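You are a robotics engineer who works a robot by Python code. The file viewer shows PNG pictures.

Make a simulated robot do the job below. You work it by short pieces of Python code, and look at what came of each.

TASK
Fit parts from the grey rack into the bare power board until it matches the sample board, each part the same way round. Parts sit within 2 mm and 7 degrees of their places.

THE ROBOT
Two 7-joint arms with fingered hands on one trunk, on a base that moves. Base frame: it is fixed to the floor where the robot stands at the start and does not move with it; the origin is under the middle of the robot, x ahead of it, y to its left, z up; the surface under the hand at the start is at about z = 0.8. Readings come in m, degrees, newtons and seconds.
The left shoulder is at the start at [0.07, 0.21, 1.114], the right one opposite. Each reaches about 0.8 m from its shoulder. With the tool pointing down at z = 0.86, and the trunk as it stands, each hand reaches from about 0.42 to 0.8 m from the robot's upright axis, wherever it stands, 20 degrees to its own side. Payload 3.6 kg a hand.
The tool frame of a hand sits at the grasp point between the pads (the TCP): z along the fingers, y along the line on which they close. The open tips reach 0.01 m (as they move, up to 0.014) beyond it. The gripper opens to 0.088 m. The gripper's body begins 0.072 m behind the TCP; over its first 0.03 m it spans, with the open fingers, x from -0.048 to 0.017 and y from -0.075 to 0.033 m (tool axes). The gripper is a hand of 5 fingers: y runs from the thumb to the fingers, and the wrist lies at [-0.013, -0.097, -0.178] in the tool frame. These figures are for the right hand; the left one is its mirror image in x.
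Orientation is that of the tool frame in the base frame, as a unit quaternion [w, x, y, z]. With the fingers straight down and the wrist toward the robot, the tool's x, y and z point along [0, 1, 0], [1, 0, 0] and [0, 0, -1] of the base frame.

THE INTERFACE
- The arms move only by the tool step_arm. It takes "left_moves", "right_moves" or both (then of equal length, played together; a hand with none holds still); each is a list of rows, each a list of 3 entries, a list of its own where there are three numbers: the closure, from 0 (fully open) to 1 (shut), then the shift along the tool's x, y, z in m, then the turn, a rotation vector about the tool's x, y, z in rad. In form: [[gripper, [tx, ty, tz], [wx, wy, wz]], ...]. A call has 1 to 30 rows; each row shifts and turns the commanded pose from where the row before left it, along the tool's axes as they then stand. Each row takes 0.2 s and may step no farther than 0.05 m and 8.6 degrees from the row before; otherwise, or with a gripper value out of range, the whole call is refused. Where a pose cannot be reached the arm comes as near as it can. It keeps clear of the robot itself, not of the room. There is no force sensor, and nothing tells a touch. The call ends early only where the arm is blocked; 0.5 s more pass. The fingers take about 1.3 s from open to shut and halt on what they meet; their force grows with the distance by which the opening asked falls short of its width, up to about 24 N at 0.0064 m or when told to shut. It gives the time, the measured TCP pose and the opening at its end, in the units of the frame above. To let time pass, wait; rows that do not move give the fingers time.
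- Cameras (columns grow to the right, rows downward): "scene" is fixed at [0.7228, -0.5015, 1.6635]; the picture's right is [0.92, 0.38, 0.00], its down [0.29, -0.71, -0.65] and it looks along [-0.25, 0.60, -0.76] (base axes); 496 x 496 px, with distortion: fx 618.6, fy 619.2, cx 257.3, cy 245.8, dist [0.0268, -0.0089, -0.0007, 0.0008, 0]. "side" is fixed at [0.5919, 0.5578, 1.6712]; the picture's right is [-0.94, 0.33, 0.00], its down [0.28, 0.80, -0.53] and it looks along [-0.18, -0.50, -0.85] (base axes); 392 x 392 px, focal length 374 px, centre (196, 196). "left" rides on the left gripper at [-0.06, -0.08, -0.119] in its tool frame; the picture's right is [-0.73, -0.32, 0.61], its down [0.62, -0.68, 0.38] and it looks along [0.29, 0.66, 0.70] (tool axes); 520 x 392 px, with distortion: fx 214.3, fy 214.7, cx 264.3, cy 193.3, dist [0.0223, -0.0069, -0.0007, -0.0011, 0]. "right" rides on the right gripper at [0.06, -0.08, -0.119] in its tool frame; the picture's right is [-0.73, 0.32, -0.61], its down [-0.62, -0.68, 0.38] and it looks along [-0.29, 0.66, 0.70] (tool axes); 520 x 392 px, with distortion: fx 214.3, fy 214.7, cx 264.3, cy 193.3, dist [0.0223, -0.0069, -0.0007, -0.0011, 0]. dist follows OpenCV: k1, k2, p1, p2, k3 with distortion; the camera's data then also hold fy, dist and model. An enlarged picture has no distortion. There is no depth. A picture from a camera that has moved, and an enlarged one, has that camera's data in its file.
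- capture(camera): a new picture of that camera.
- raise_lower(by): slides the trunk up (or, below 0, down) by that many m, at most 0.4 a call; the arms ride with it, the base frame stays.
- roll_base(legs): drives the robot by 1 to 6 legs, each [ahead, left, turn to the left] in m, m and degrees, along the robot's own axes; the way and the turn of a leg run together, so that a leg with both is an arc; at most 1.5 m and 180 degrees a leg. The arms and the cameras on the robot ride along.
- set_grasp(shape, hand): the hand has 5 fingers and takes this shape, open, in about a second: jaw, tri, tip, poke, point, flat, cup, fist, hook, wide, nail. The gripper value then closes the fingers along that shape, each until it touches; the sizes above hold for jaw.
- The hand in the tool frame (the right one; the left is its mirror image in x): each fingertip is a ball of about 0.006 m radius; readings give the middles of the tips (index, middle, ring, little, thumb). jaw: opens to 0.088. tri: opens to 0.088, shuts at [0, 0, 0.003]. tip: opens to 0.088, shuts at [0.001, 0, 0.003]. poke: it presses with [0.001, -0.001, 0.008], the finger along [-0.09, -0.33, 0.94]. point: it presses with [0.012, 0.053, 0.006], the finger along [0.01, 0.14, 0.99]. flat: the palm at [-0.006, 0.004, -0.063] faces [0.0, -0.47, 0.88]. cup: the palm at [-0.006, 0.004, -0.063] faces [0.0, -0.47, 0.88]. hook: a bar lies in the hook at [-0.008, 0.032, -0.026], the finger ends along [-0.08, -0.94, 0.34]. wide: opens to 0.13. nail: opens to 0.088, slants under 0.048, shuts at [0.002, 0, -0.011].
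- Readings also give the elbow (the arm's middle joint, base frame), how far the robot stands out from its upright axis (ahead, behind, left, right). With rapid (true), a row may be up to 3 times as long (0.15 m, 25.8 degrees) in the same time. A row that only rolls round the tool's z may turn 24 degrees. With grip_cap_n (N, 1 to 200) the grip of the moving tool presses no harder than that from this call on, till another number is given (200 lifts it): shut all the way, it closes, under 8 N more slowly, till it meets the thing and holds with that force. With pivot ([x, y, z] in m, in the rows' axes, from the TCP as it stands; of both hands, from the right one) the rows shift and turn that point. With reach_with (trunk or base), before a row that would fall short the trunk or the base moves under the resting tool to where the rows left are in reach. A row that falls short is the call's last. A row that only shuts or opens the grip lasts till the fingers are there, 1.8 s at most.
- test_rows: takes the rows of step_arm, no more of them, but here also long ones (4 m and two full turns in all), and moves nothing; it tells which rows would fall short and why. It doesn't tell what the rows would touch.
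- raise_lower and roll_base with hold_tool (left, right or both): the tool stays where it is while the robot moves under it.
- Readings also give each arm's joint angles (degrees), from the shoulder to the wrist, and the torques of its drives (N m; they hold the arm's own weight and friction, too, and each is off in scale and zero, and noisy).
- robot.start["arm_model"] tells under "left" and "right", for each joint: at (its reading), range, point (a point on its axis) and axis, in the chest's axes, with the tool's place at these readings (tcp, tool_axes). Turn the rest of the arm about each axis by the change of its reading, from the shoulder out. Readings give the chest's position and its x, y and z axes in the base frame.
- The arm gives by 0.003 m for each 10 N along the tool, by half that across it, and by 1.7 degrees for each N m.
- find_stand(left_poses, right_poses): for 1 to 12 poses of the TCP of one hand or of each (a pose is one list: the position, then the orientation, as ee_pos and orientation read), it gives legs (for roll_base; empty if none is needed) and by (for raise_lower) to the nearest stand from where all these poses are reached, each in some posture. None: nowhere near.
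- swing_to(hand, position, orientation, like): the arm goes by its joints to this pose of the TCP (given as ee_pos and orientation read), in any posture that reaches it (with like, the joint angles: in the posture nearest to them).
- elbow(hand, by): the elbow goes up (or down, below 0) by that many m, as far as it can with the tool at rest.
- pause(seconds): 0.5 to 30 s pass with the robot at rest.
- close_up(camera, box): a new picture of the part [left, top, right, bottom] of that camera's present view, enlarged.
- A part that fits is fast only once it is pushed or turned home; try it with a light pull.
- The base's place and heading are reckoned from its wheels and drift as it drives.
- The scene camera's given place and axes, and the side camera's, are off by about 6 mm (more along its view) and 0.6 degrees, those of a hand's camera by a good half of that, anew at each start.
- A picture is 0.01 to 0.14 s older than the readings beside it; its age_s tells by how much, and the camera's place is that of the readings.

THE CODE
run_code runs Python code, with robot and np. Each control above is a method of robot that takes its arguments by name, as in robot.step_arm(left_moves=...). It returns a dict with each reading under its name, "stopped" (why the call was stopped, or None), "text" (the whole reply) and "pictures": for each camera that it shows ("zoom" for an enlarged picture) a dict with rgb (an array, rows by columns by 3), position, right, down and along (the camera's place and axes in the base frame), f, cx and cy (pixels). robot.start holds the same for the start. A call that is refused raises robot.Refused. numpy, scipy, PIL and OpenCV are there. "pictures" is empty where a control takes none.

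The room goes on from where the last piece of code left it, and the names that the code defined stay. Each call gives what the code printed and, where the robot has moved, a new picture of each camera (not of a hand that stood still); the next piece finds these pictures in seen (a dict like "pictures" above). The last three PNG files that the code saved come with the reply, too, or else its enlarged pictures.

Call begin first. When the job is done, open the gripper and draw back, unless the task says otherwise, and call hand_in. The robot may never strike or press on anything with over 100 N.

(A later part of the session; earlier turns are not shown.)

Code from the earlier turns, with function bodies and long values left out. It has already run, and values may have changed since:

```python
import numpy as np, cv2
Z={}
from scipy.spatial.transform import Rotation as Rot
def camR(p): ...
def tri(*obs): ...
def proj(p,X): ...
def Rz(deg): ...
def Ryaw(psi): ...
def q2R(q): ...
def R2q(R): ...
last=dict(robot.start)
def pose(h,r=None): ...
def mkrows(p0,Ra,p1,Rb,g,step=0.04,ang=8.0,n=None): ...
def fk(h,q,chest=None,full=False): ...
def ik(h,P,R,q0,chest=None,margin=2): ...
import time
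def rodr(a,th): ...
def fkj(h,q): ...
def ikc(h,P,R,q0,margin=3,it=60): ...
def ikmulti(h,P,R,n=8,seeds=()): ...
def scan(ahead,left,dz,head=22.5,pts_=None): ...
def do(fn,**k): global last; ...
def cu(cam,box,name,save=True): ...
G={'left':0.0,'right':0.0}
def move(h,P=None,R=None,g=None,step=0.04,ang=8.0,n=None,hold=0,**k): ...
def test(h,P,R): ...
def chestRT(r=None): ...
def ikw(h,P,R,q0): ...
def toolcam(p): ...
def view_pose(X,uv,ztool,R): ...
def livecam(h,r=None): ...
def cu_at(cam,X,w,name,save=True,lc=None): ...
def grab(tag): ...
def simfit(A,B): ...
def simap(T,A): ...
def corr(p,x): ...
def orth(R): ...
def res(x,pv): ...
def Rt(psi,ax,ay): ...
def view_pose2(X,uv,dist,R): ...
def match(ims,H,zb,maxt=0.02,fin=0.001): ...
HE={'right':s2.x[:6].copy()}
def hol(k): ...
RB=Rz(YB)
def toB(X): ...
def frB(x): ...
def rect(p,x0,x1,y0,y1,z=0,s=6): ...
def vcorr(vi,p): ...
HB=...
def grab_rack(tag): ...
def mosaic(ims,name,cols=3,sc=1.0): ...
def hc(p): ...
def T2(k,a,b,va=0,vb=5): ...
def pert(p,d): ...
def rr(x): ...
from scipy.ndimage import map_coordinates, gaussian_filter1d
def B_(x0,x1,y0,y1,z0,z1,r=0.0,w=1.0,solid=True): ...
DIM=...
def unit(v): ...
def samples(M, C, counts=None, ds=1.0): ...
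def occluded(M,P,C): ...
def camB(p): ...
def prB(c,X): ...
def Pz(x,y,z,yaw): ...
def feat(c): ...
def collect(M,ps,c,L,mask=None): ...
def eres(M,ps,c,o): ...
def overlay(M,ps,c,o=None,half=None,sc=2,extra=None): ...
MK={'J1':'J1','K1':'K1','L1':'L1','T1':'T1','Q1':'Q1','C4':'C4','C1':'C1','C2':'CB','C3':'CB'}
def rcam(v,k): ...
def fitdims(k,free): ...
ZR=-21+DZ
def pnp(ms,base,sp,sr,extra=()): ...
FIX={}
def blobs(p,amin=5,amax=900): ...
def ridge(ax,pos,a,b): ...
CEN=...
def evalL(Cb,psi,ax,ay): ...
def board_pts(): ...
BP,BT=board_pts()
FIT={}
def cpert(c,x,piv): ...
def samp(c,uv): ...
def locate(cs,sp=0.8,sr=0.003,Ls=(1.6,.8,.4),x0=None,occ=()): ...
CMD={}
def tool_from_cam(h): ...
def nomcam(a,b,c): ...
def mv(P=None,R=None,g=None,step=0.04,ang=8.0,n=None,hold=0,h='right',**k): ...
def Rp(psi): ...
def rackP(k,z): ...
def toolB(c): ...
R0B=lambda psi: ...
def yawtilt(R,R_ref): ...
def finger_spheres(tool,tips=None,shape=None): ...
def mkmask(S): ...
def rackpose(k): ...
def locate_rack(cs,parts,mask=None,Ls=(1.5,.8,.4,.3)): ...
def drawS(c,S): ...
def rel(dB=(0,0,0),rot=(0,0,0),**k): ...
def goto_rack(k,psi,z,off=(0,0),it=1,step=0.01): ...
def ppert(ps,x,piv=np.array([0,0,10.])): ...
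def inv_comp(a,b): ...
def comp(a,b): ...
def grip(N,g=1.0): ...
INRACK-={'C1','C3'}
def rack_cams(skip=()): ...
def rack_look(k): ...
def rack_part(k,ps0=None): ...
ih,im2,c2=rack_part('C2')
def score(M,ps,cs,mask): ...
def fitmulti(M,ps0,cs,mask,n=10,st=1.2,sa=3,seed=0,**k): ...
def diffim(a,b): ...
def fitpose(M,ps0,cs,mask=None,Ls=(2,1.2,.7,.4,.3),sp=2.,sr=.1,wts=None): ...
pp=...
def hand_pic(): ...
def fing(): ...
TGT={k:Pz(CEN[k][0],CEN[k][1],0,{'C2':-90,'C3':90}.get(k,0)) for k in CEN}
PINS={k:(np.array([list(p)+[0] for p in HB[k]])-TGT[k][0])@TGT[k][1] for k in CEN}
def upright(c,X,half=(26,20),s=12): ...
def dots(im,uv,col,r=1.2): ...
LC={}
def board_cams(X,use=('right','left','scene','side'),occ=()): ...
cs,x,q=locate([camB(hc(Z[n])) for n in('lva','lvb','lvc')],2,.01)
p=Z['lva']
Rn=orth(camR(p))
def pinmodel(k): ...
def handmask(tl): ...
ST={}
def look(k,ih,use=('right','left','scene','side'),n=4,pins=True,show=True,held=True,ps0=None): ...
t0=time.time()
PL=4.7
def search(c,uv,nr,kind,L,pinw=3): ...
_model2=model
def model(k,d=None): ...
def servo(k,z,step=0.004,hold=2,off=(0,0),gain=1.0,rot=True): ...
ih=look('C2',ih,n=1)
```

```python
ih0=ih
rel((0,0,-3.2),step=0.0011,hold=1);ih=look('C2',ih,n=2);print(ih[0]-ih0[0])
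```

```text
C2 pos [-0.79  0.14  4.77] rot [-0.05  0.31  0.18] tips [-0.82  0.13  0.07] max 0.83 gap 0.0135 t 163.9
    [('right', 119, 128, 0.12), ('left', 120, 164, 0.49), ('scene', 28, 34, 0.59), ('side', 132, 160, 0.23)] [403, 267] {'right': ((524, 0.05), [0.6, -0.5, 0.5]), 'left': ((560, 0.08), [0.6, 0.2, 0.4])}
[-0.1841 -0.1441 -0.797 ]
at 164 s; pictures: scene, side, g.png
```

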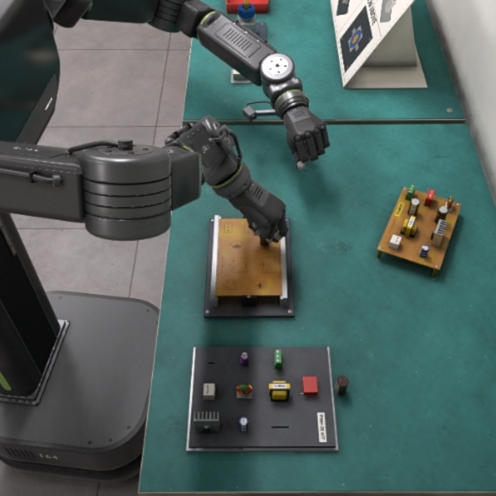

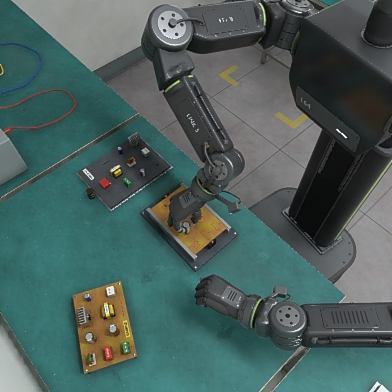

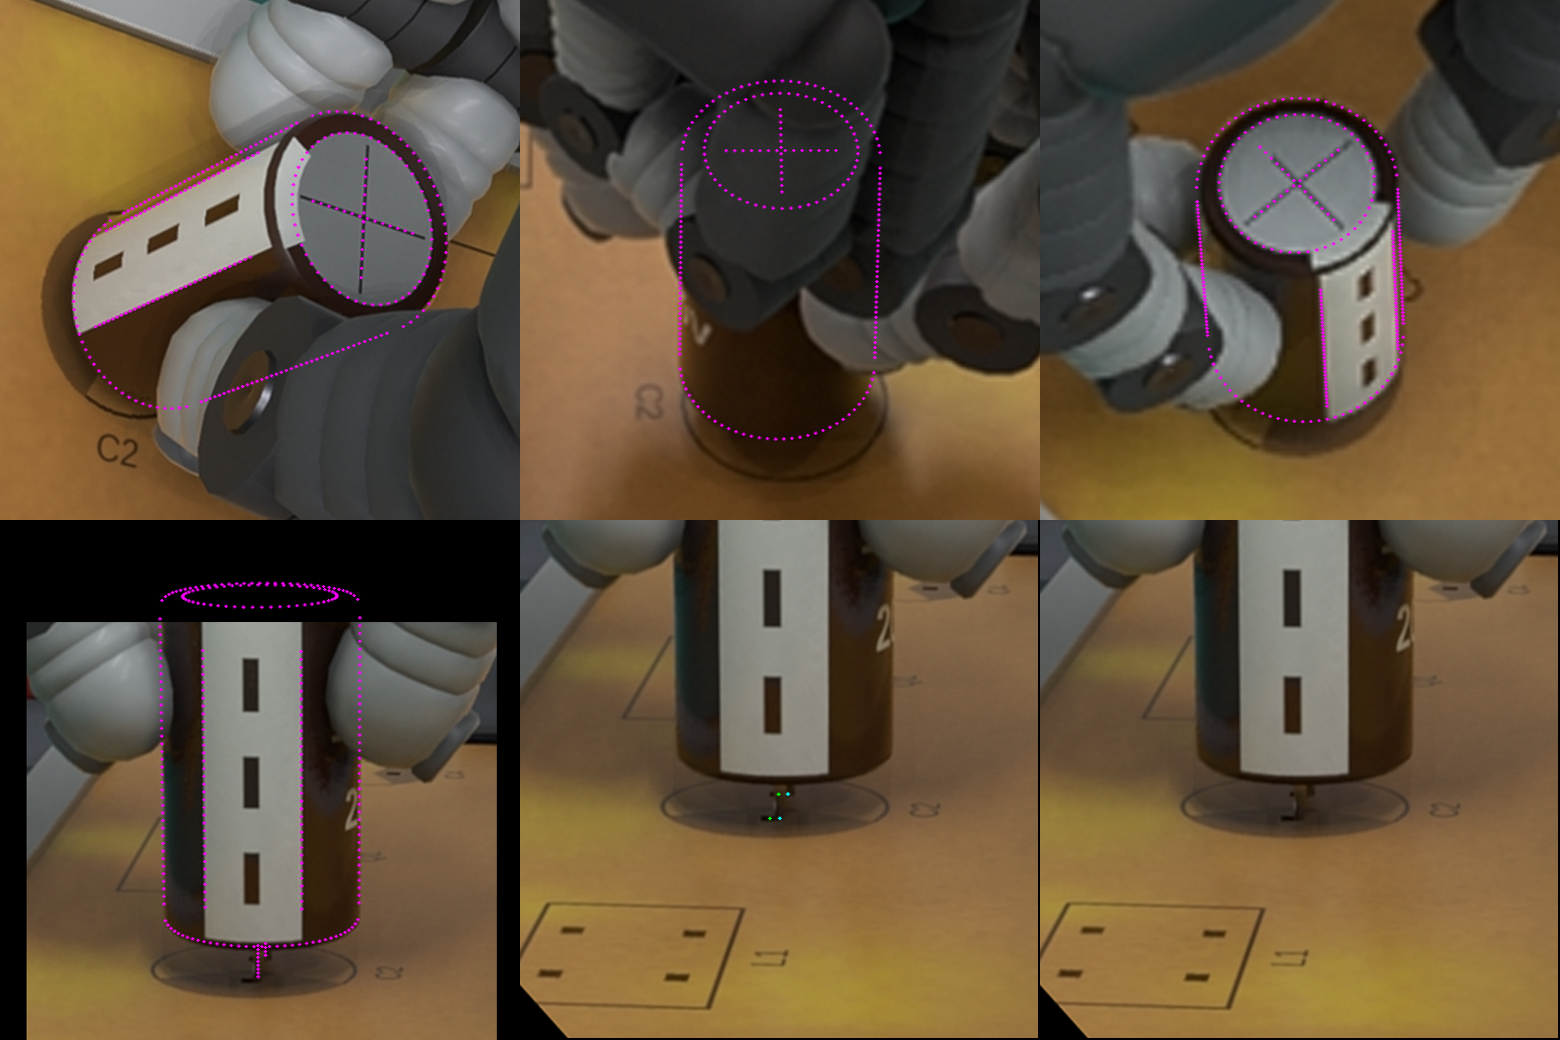

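```python
rel((0.85,-0.1,0.7),n=1,hold=1);ih=look('C2',ih,n=3);print(ih[0]-ih0[0],ST['tl'][0])
```

```text
C2 pos [-0.56  0.21  4.74] rot [-0.35  1.94  0.09] tips [-0.72  0.18  0.05] max 0.72 gap 0.0137 t 164.6
    [('right', 114, 121, 0.15), ('left', 128, 168, 0.56), ('scene', 27, 33, 0.49), ('side', 130, 147, 0.25)] [392, 392, 320] {'right': ((523, 0.06), [0.1, 0.2, 0.4]), 'left': ((548, 0.1), [0.6, 0.2, 0.4])}
[-0.342  -0.7018 -0.8274] [31.4945 28.0499 28.7016]
at 165 s; pictures: scene, side, g.png
```

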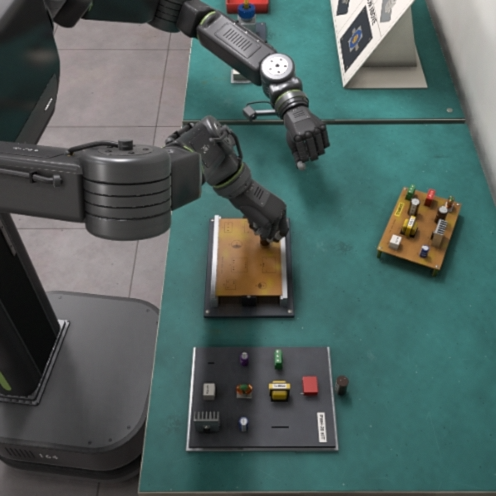

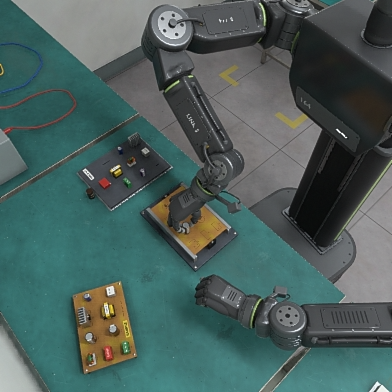

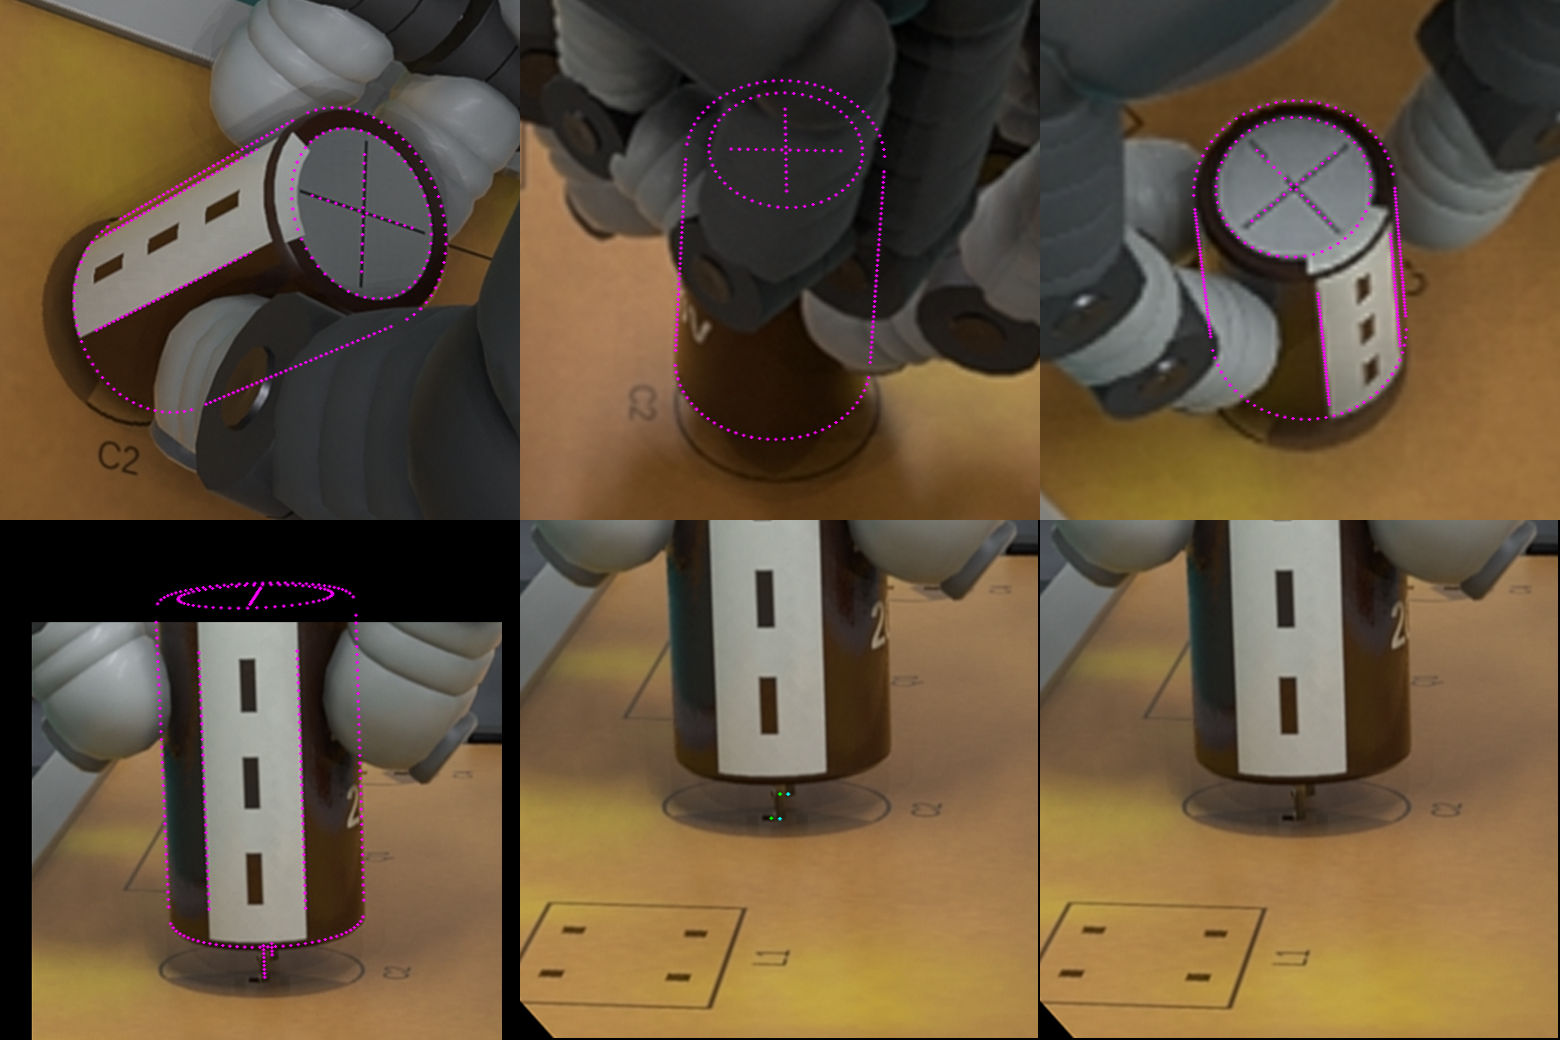

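```python
def insert(k,ih,maxit=10,tol=0.28,use=('right','left','scene','side'),deep=-0.9):
    for it in range(maxit):
        d=ST['tips']-ST['hl'];m=d.mean(0);err=np.abs(d[:,:2]).max();rot=yawtilt(ST['pp'][1],TGT[k][1]);zl=d[:,2].min()
        if d[:,2].max()<deep: print('entered');return ih,True
        big=np.abs(rot[:2]).max()>2.0 or np.abs(d[:,:2]-m[:2]).max()>0.17
        if zl<0.2 and zl>-0.35 and (err>tol+.12): act='lift';rel((0,0,1.4),n=1,hold=1)
        elif zl>=0.2 and big: act='rot';servo(k,PL+min(max(zl,1.2),2.5),hold=1)
        elif zl>=0.2 and (err>tol or zl>1.3): act='lat';rel((-m[0],-m[1],min(0,0.8-zl)),n=1,hold=1)
        else: act='down';rel((-m[0]*.7,-m[1]*.7,-max(zl,0)-0.9),n=1,hold=1)
        print(act,end=' ');ih=look(k,ih,use,n=2,show=False)
        if last['right_finger_gap']<0.002: print('LOST');return ih,False
    return ih,False
ih,ok=insert('C2',ih);ih=look('C2',ih,n=1)
```

```text
lift C2 pos [-0.53  0.19  4.76] rot [-0.12  2.04 -0.1 ] tips [-0.7   0.18  0.06] max 0.71 gap 0.0137 t 165.0
lift C2 pos [0.76 0.4  5.49] rot [ 1.07 -0.3  -1.2 ] tips [0.78 0.49 0.79] max 0.86 gap 0.0137 t 165.6
lat C2 pos [-0.38  0.27  5.93] rot [ 1.04 -0.31 -1.19] tips [-0.35  0.35  1.23] max 0.43 gap 0.0137 t 166.1
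lat C2 pos [-0.43  0.17  6.05] rot [ 1.07 -0.31 -1.24] tips [-0.41  0.26  1.35] max 0.49 gap 0.0137 t 166.6
lat C2 pos [ 0.62 -0.11  5.57] rot [ 1.11 -0.33 -1.18] tips [ 0.65 -0.02  0.87] max 0.73 gap 0.0137 t 167.1
lat C2 pos [ 0.02 -0.55  5.56] rot [ 0.92 -0.44 -1.16] tips [ 0.06 -0.47  0.86] max 0.47 gap 0.0137 t 167.7
lat C2 pos [0.01 0.09 5.22] rot [ 1.1  -0.32 -1.17] tips [0.03 0.18 0.52] max 0.18 gap 0.0137 t 168.1
down C2 pos [-0.29  0.24  3.74] rot [ 1.67 -1.06 -1.05] tips [-0.21  0.38 -0.96] max 0.38 gap 0.0137 t 168.7
down C2 pos [0.29 0.48 3.24] rot [ 0.9  -0.14 -1.38] tips [ 0.3   0.55 -1.46] max 0.55 gap 0.0137 t 169.3
entered
C2 pos [0.33 0.4  3.34] rot [ 0.61 -0.28 -1.36] tips [ 0.35  0.45 -1.36] max 0.45 gap 0.0137 t 169.3
    [('right', 101, 119, 0.24), ('left', 125, 153, 0.54), ('scene', 14, 27, 0.99), ('side', 133, 153, 0.26)] [381] {'right': ((516, 0.05), [0.2, 0.5, 1.2]), 'left': ((539, 0.07), [1.0, 0.1, 0.3])}
at 169 s; pictures: scene, side, g.png
```

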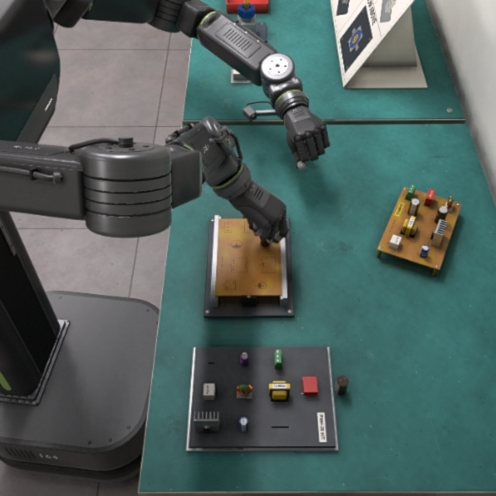

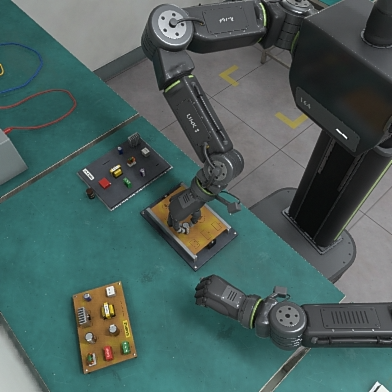

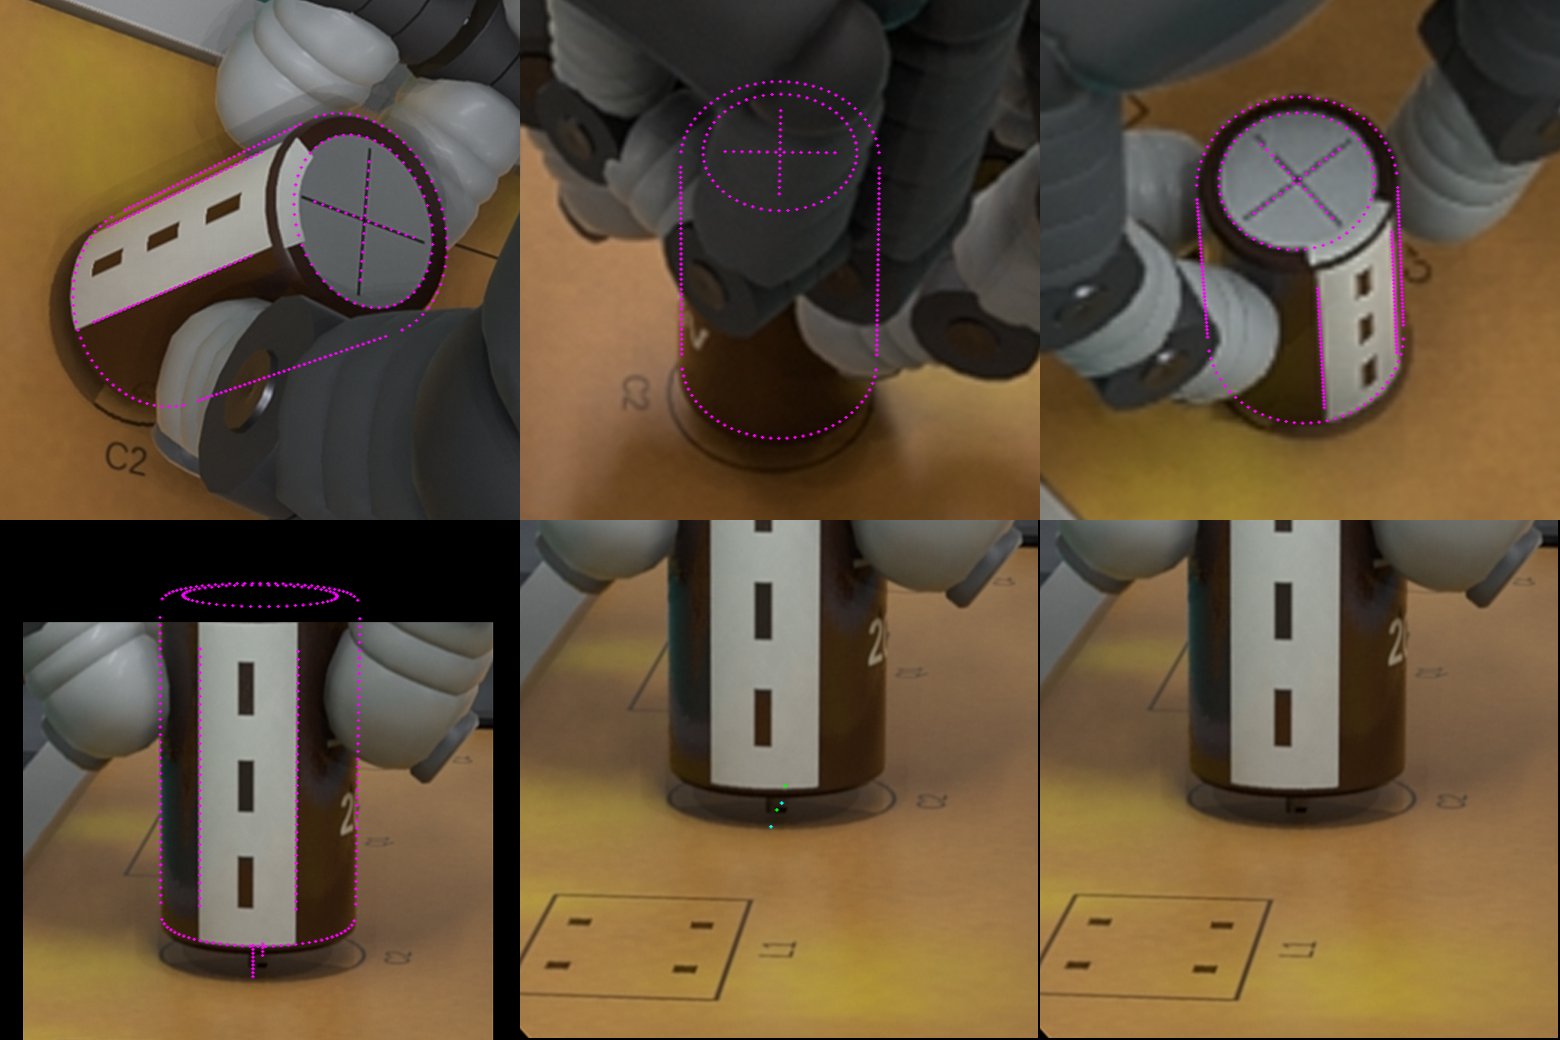

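```python
ih1=ih
rel((-0.2,-0.3,-3.3),n=3,hold=1);ih=look('C2',ih,n=2,pins=False,show=False);print(ih[0]-ih1[0])
rel((0,0,-2),n=2,hold=1);ih=look('C2',ih,n=3,pins=False);print(ih[0]-ih1[0])
```

```text
C2 pos [0.25 0.06 0.77] rot [ 1.    0.29 -1.13] tips [ 0.22  0.14 -3.93] max 0.3 gap 0.0137 t 170.2
[-0.0227 -0.1011  0.3315]
C2 pos [ 0.25 -0.24 -1.25] rot [-0.33 -0.25 -1.26] tips [ 0.27 -0.27 -5.95] max 0.35 gap 0.0137 t 171.0
    [('right', 91, 98, 0.11), ('left', 108, 137, 0.51), ('scene', 29, 40, 0.6), ('side', 77, 134, 0.67)] [310, 298, 155] {'right': ((497, 0.05), [-0.4, 1.0, 1.3]), 'left': ((521, 0.06), [0.6, 0.3, 0.4])}
[-0.0535  0.3581  0.9357]
at 171 s; pictures: scene, right, side, g.png
```

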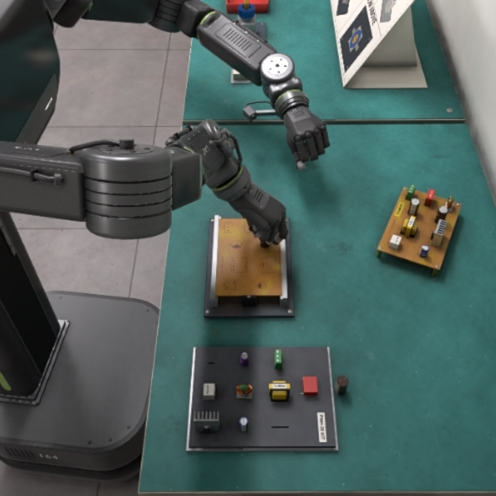

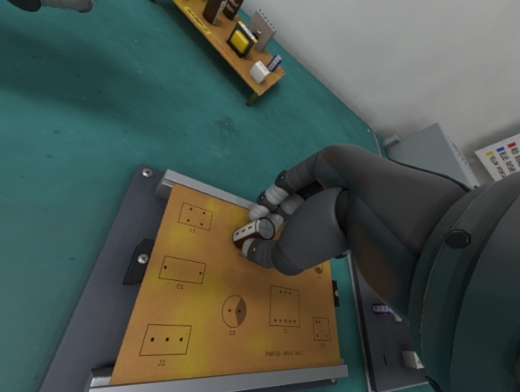

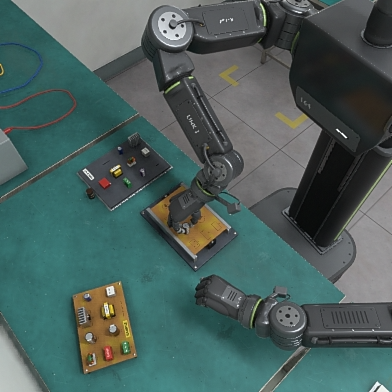

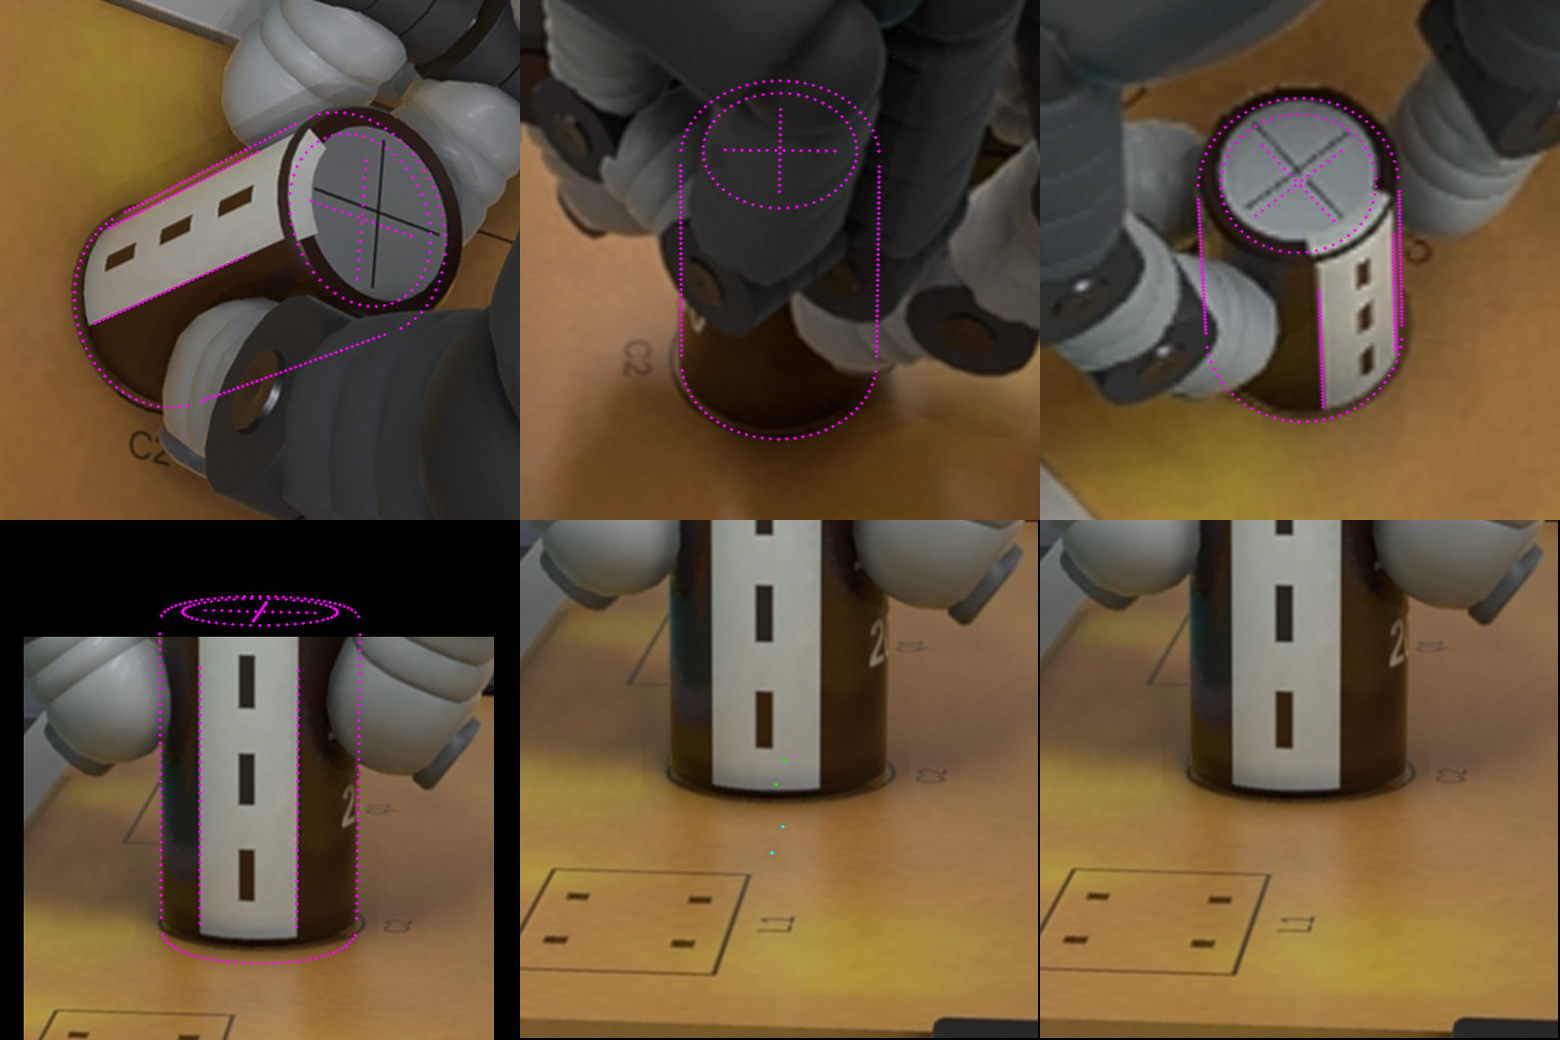

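```python
def release(g):
    G['right']=g;r=do('step_arm',right_moves=[[g,[0,0,0],[0,0,0]]]*3);print(fing())
release(0.68)
look('C2',ih,n=3,pins=False,show=False,ps0=TGT['C2'])
rel((0,0,25),step=0.008,hold=1)
look('C2',ih,n=3,pins=False,ps0=TGT['C2']);FIT['C2']=ST['pp']
```

```text
(0.0286, [7.2, 20.5, 3.0], [-7.8, 20.4, 3.5], [0.0, -20.9, 2.1])
C2 pos [-0.1   0.5   0.78] rot [ 0.22  0.03 -1.45] tips [-0.1   0.52 -3.92] max 0.52 gap 0.0286 t 172.6
C2 pos [-0.19  0.51  0.79] rot [ 0.26  0.17 -1.77] tips [-0.2   0.53 -3.91] max 0.54 gap 0.0287 t 174.1
    [('right', 171, 186, 0.34), ('left', 164, 222, 0.67), ('scene', 65, 124, 0.93), ('side', 206, 232, 0.32)] [594, 496, 407] {'right': ((611, 0.06), [-0.1, 0.2, 1.3]), 'left': ((544, 0.05), [1.0, 0.2, 0.4])}
at 174 s; pictures: scene, right, side, g.png
```

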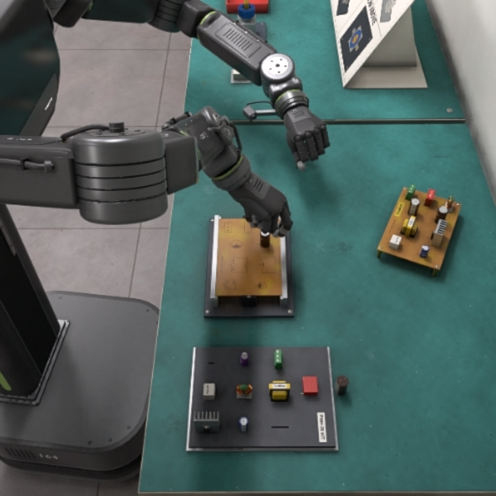

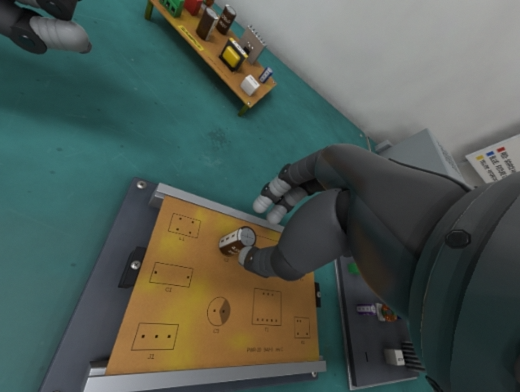

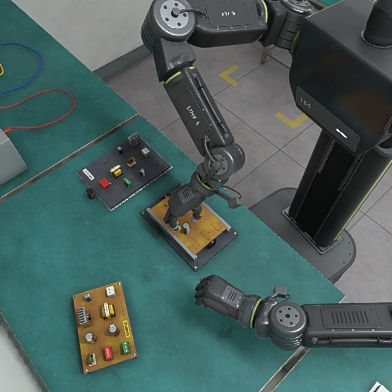

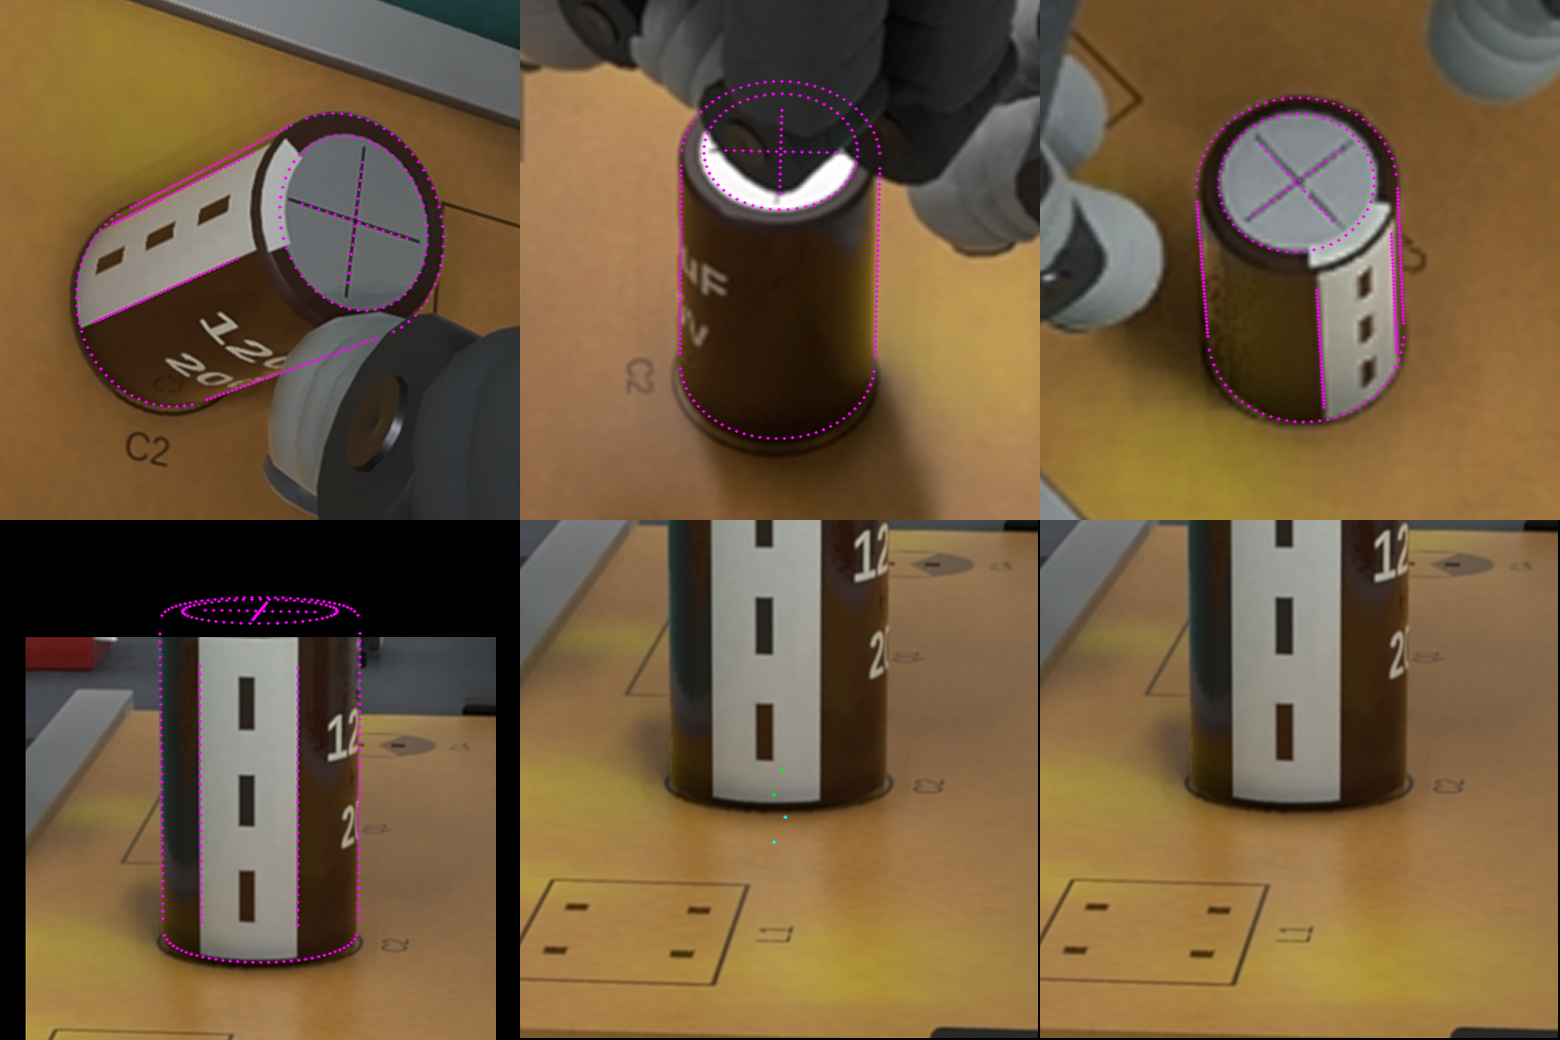

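```python
for mk in DIM:
    for n in('h','h1','h0','z0'):
        if n in DIM[mk]: DIM[mk][n]+=0.8
ZR-=0.8;PL=4.0
model=_model2
def model(k,d=None):
    M=_model2(k,d)
    if k in('CB','C4'): m=M[0];M[0]=('cyl',m[1],0,m[3],.7,.9)
    return M
rel((0,0,12),step=0.012)
r=do('set_grasp',shape='poke',hand='right');G['right']=0.0;print(r['right_fingertips'],r['right_finger_gap'])
look('C2',ih,n=3,pins=False,show=False,ps0=TGT['C2']);tl=ST['tl'];print(tl[0],yawtilt(tl[1],Ryaw(-20)))
print(r['text'][-900:])
```

```text
OFF [-0.2045 -1.577  -5.3741 -0.2717  0.1233 -0.1323] time: 174.8
left_ee_pos: [0.4978, 0.3179, 0.8709]
left_orientation: [0.279, 0.892, 0.304, 0.186]
left_finger_gap: 0.0
left_shape: fist
left_fingertips: [[-0.0039, -0.0041, -0.0488], [0.0079, -0.0062, -0.0477], [0.0214, -0.0079, -0.0528], [0.0309, -0.0072, -0.0559], [-0.0169, 0.0147, -0.017]]
left_jo
[[0.0008, 0.0045, 0.0046], [-0.0071, -0.0032, -0.0379], [-0.0209, -0.0063, -0.0436], [-0.0322, -0.0071, -0.0469], [0.0095, 0.001, -0.0328]] 0.0001
C2 pos [-0.21  0.52 -0.03] rot [ 0.28  0.13 -1.89] tips [-0.21  0.54 -4.03] max 0.54 gap 0.0001 t 176.4
[30.5654 27.0765 58.521 ] [ 0.3681 -0.1223 -0.6155]
017]]
left_joint angles: [47.6, 52.3, -64.5, 92.3, 138.8, -26.1, -89.0]
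left_joint torques: [11.59, 3.44, 3.89, 2.88, 0.36, 0.11, 0.08]
left_elbow: [0.0961, 0.5336, 1.0046]
right_ee_pos: [0.4724, 0.1517, 0.8904]
right_orientation: [-0.003, 0.695, 0.719, 0.002]
right_finger_gap: 0.0001
right_shape: poke
right_fingertips: [[0.0008, 0.0045, 0.0046], [-0.0071, -0.0032, -0.0379], [-0.0209, -0.0063, -0.0436], [-0.0322, -0.0071, -0.0469], [0.0095, 0.001, -0.0328]]
right_joint angles: [107.6, 16.5, -122.2, 112.3, 58.6, -72.3, 118.8]
right_joint torques: [15.66, 0.93, 3.85, -0.25, -0.23, -0.14, 0.0]
right_elbow: [0.4115, -0.1155, 1.2142]
trunk travel left (down, up): [-0.674, 0.266]
robot x, y, heading: [-0.0139, 0.0493, 15.5]
stands out: [0.594, 0.267, 0.512, 0.339]
chest position: [-0.0089, 0.0522, 1.1398]
chest axes: [[0.9647, 0.2633, -0.003], [-0.2633, 0.9647, -0.0009], [0.0026, 0.0017, 1.0]]
at 176 s; pictures: scene, right, side, 668_zoom.png, 669_zoom.png, 670_zoom.png
```

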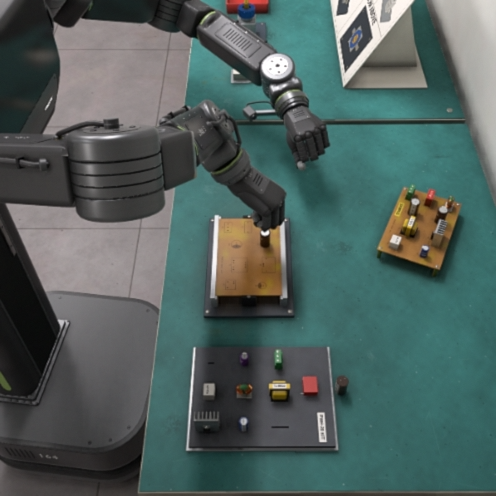

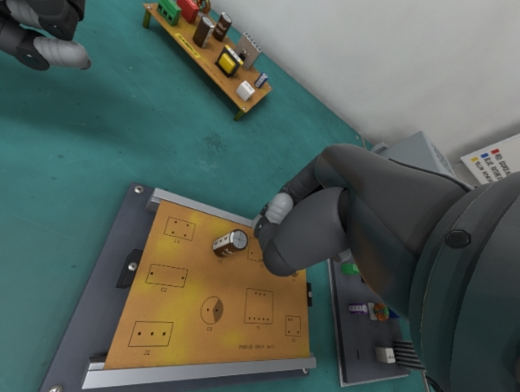

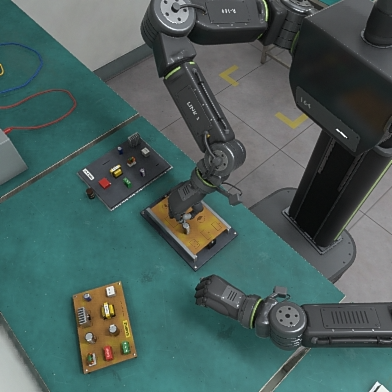

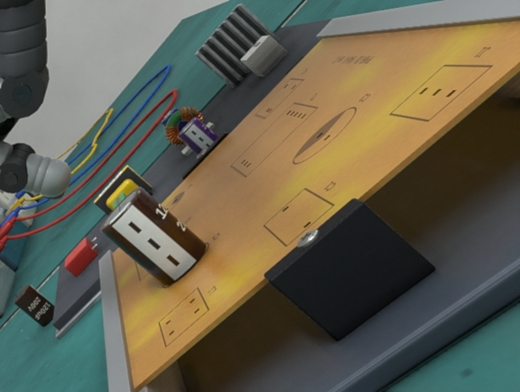

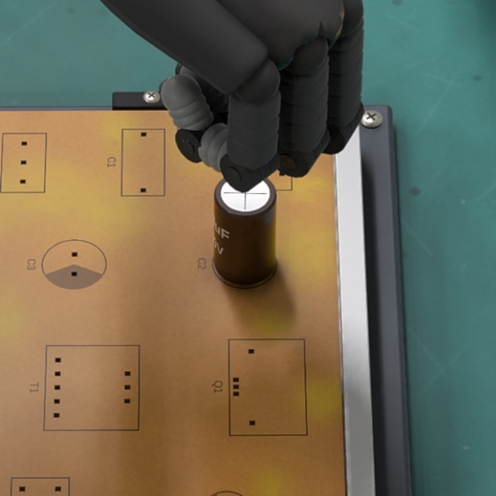

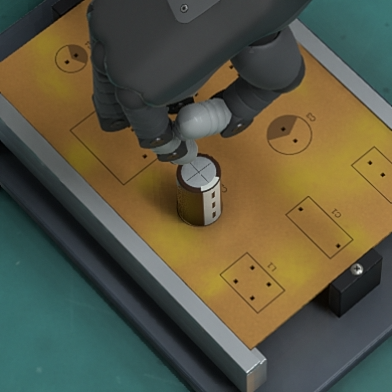

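```python
def tool_now():
    C,info=board_cams(np.zeros(3),('right',));return toolB(C['right'])
def press(k,top,over=3.0,pt=(0,0)):
    tl=tool_now();tip=np.array([.8,4.5,4.6]);X=FIT[k][0]+FIT[k][1]@np.array([pt[0],pt[1],top])
    rel(X+[0,0,6+4]-(tl[0]+tl[1]@tip),step=0.008,hold=2);tl=tool_now();d=X+[0,0,6]-(tl[0]+tl[1]@tip);print('pre',d.round(2))
    rel(d+[0,0,-1.0],step=0.002,hold=1);a=np.array(last['right_joint torques'])
    rel((0,0,-over-1.0),step=0.001,hold=2);tl=tool_now();print('pressed',(tl[0]+tl[1]@(np.array(last['right_fingertips'][0])*1000)-X).round(2),last['right_fingertips'][0],np.array(last['right_joint torques'])-a)
FIT['C2']=ST['pp']
press('C2',31)
look('C2',ih,n=3,pins=False,show=False,ps0=FIT['C2'])
rel((0,0,15),step=0.005,hold=1)
look('C2',ih,n=3,pins=False,ps0=FIT['C2']);FIT['C2']=ST['pp']
```

```text
pre [ 0.32  0.83 -5.24]
pressed [-3.46  4.74  5.97] [0.0017, -0.0013, 0.0023] [-3.7   0.09 -1.79  0.84  0.94  0.41 -0.09]
C2 pos [-0.33  0.48  0.07] rot [-1.18  0.16 -1.51] tips [-0.34  0.4  -3.93] max 0.44 gap 0.0001 t 180.3
C2 pos [ 0.11  0.42 -0.05] rot [ 0.23  0.08 -1.64] tips [ 0.1   0.44 -4.05] max 0.44 gap 0.0001 t 181.6
    [('right', 145, 176, 0.36), ('left', 182, 230, 0.54), ('scene', 117, 159, 0.63), ('side', 155, 200, 0.3)] [586, 586, 270] {'right': ((605, 0.05), [0.2, 0.4, -0.1]), 'left': ((526, 0.05), [0.9, 0.1, 0.4])}
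at 182 s; pictures: scene, right, side, g.png
```

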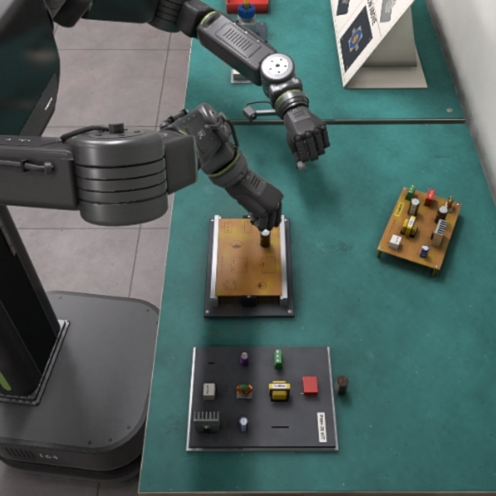

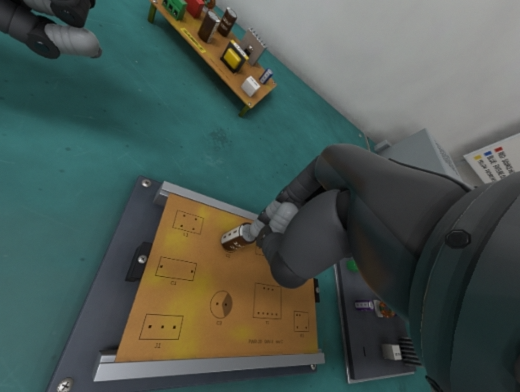

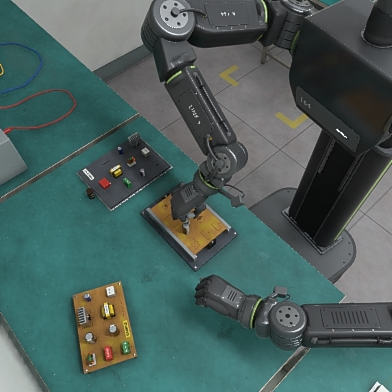

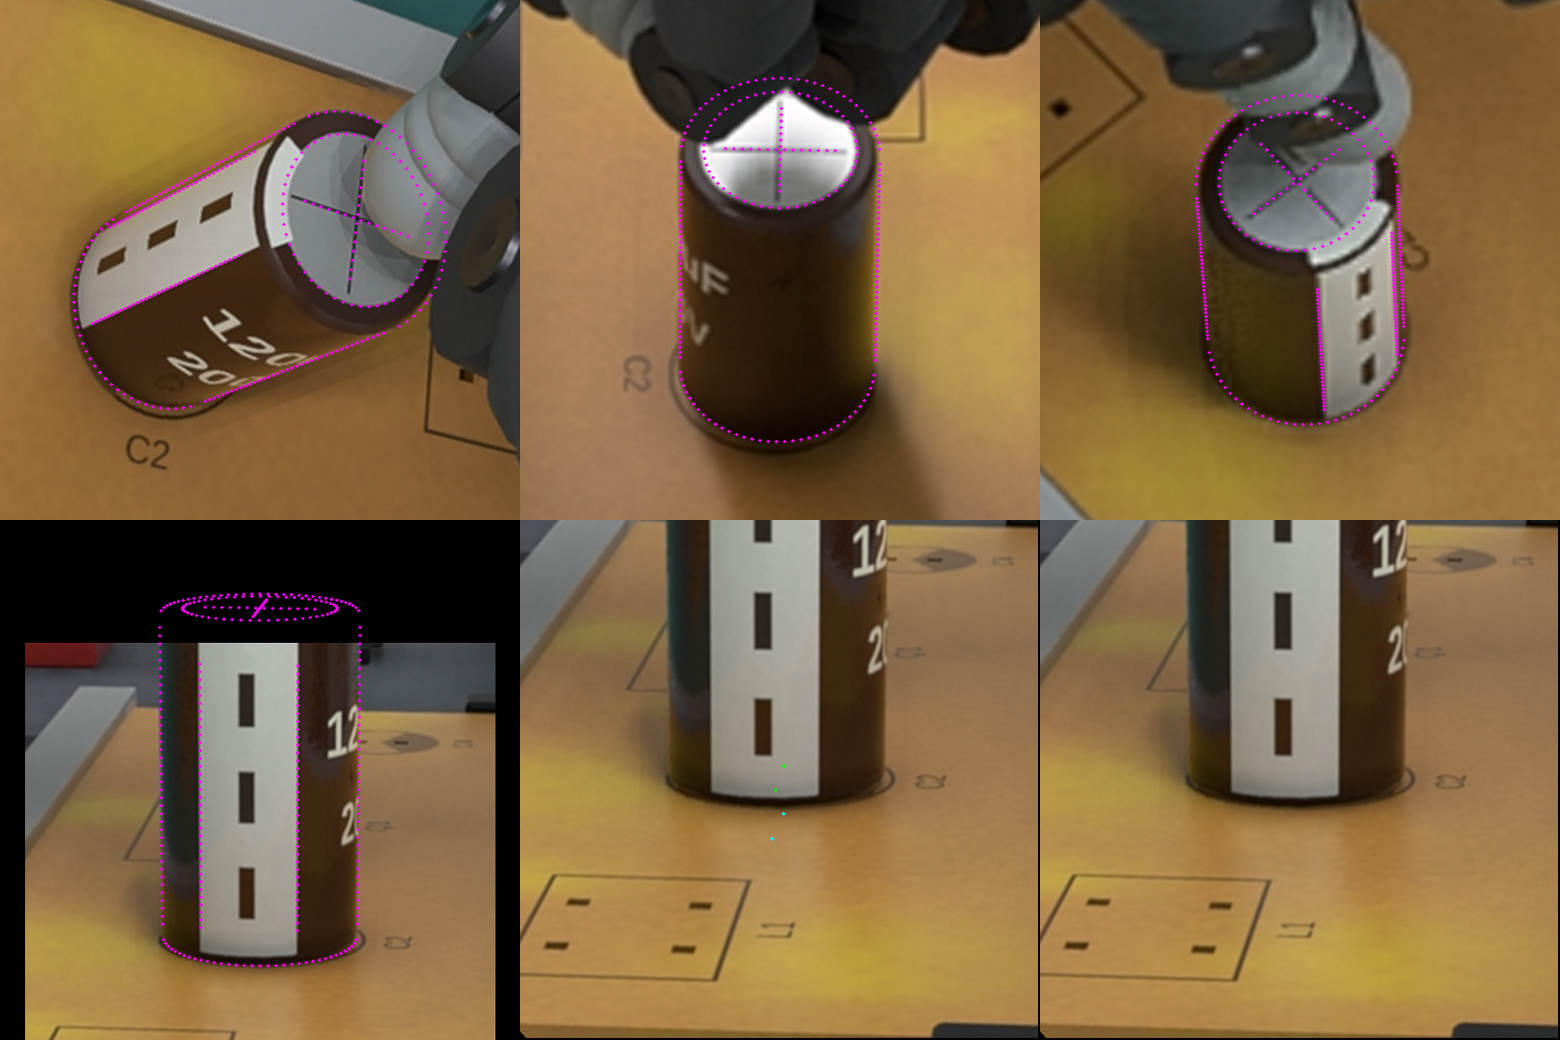

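```python
INRACK-={'C2'}
rel((0,0,25),step=0.015,hold=1)
r=do('set_grasp',shape='tip',hand='right');G['right']=0.0
def travel(P,psi=None,R=None,step=0.04,ang=8,g=None,hold=2):
    R1=Rp(psi) if R is None else R;P0,R_=CMD['right']
    t=robot.test_rows(right_moves=mkrows(P0,R_,np.array(P),R1,G['right'])[:30])['text'].split('\n')[0]
    if 'every' not in t: print(t);raise RuntimeError('reach')
    return mv(P,R1,g=g,step=step,ang=ang,hold=hold)
print(travel(rackP('K1',85),90,g=0.66));print(mv(rackP('K1',42),hold=2))
cs,t,R=goto_rack('K1',90,30)
cs,t,R=goto_rack('K1',90,12.5,it=3,step=0.006)
print(fing());ih,im0,c0=rack_part('K1')
def gset(g,N=None,n=4):
    G['right']=g;k={} if N is None else dict(grip_cap_n=N)
    do('step_arm',right_moves=[[g,[0,0,0],[0,0,0]]]*n,**k);print('g',round(g,3),'ask',round(88*(1-g),1),fing(),last['time'])
gset(1-18/88,200)
ih,im1,c1=rack_part('K1');mosaic([im0,im1],'g',2)
```

```text
[ 1.65  0.9  -1.63 -0.11  0.02 -0.04]
[ 1.3  -0.47 -2.73 -0.11  0.02 -0.04]
at [ 0.47  0.45 30.49] [-0.05  0.05  0.09] 0.18
at [ 0.26 -0.43 13.32] [-0.07  0.06  0.11] 0.19
at [-0.38  0.17 10.58] [-0.11 -0.39  0.11] 0.16
at [ 0.36 -0.24 12.28] [-0.13 -0.53 -0.39] 0.16
(0.0313, [0.2, 19.6, 3.3], [-6.8, -3.3, -38.6], [0.0, -21.7, 2.0])
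tool [ 0.23 -0.29 12.08] part [ 0.03 -0.28 -1.24] [ 0.05 -0.17  0.73] inhand [ 0.14  0.08 13.32] [('right', 70, 96, 0.52)]
g 0.795 ask 18.0 (0.0195, [1.3, 14.1, 3.3], [-7.4, -2.0, -49.2], [1.1, -14.0, 2.5]) 194.6
tool [ 0.29  0.3  12.48] part [ 0.06 -0.27 -0.73] [ 0.7  -1.97  0.07] inhand [ 0.35 -0.54 13.21] [('right', 73, 78, 0.12)]
at 195 s; pictures: scene, right, side, g.png
```

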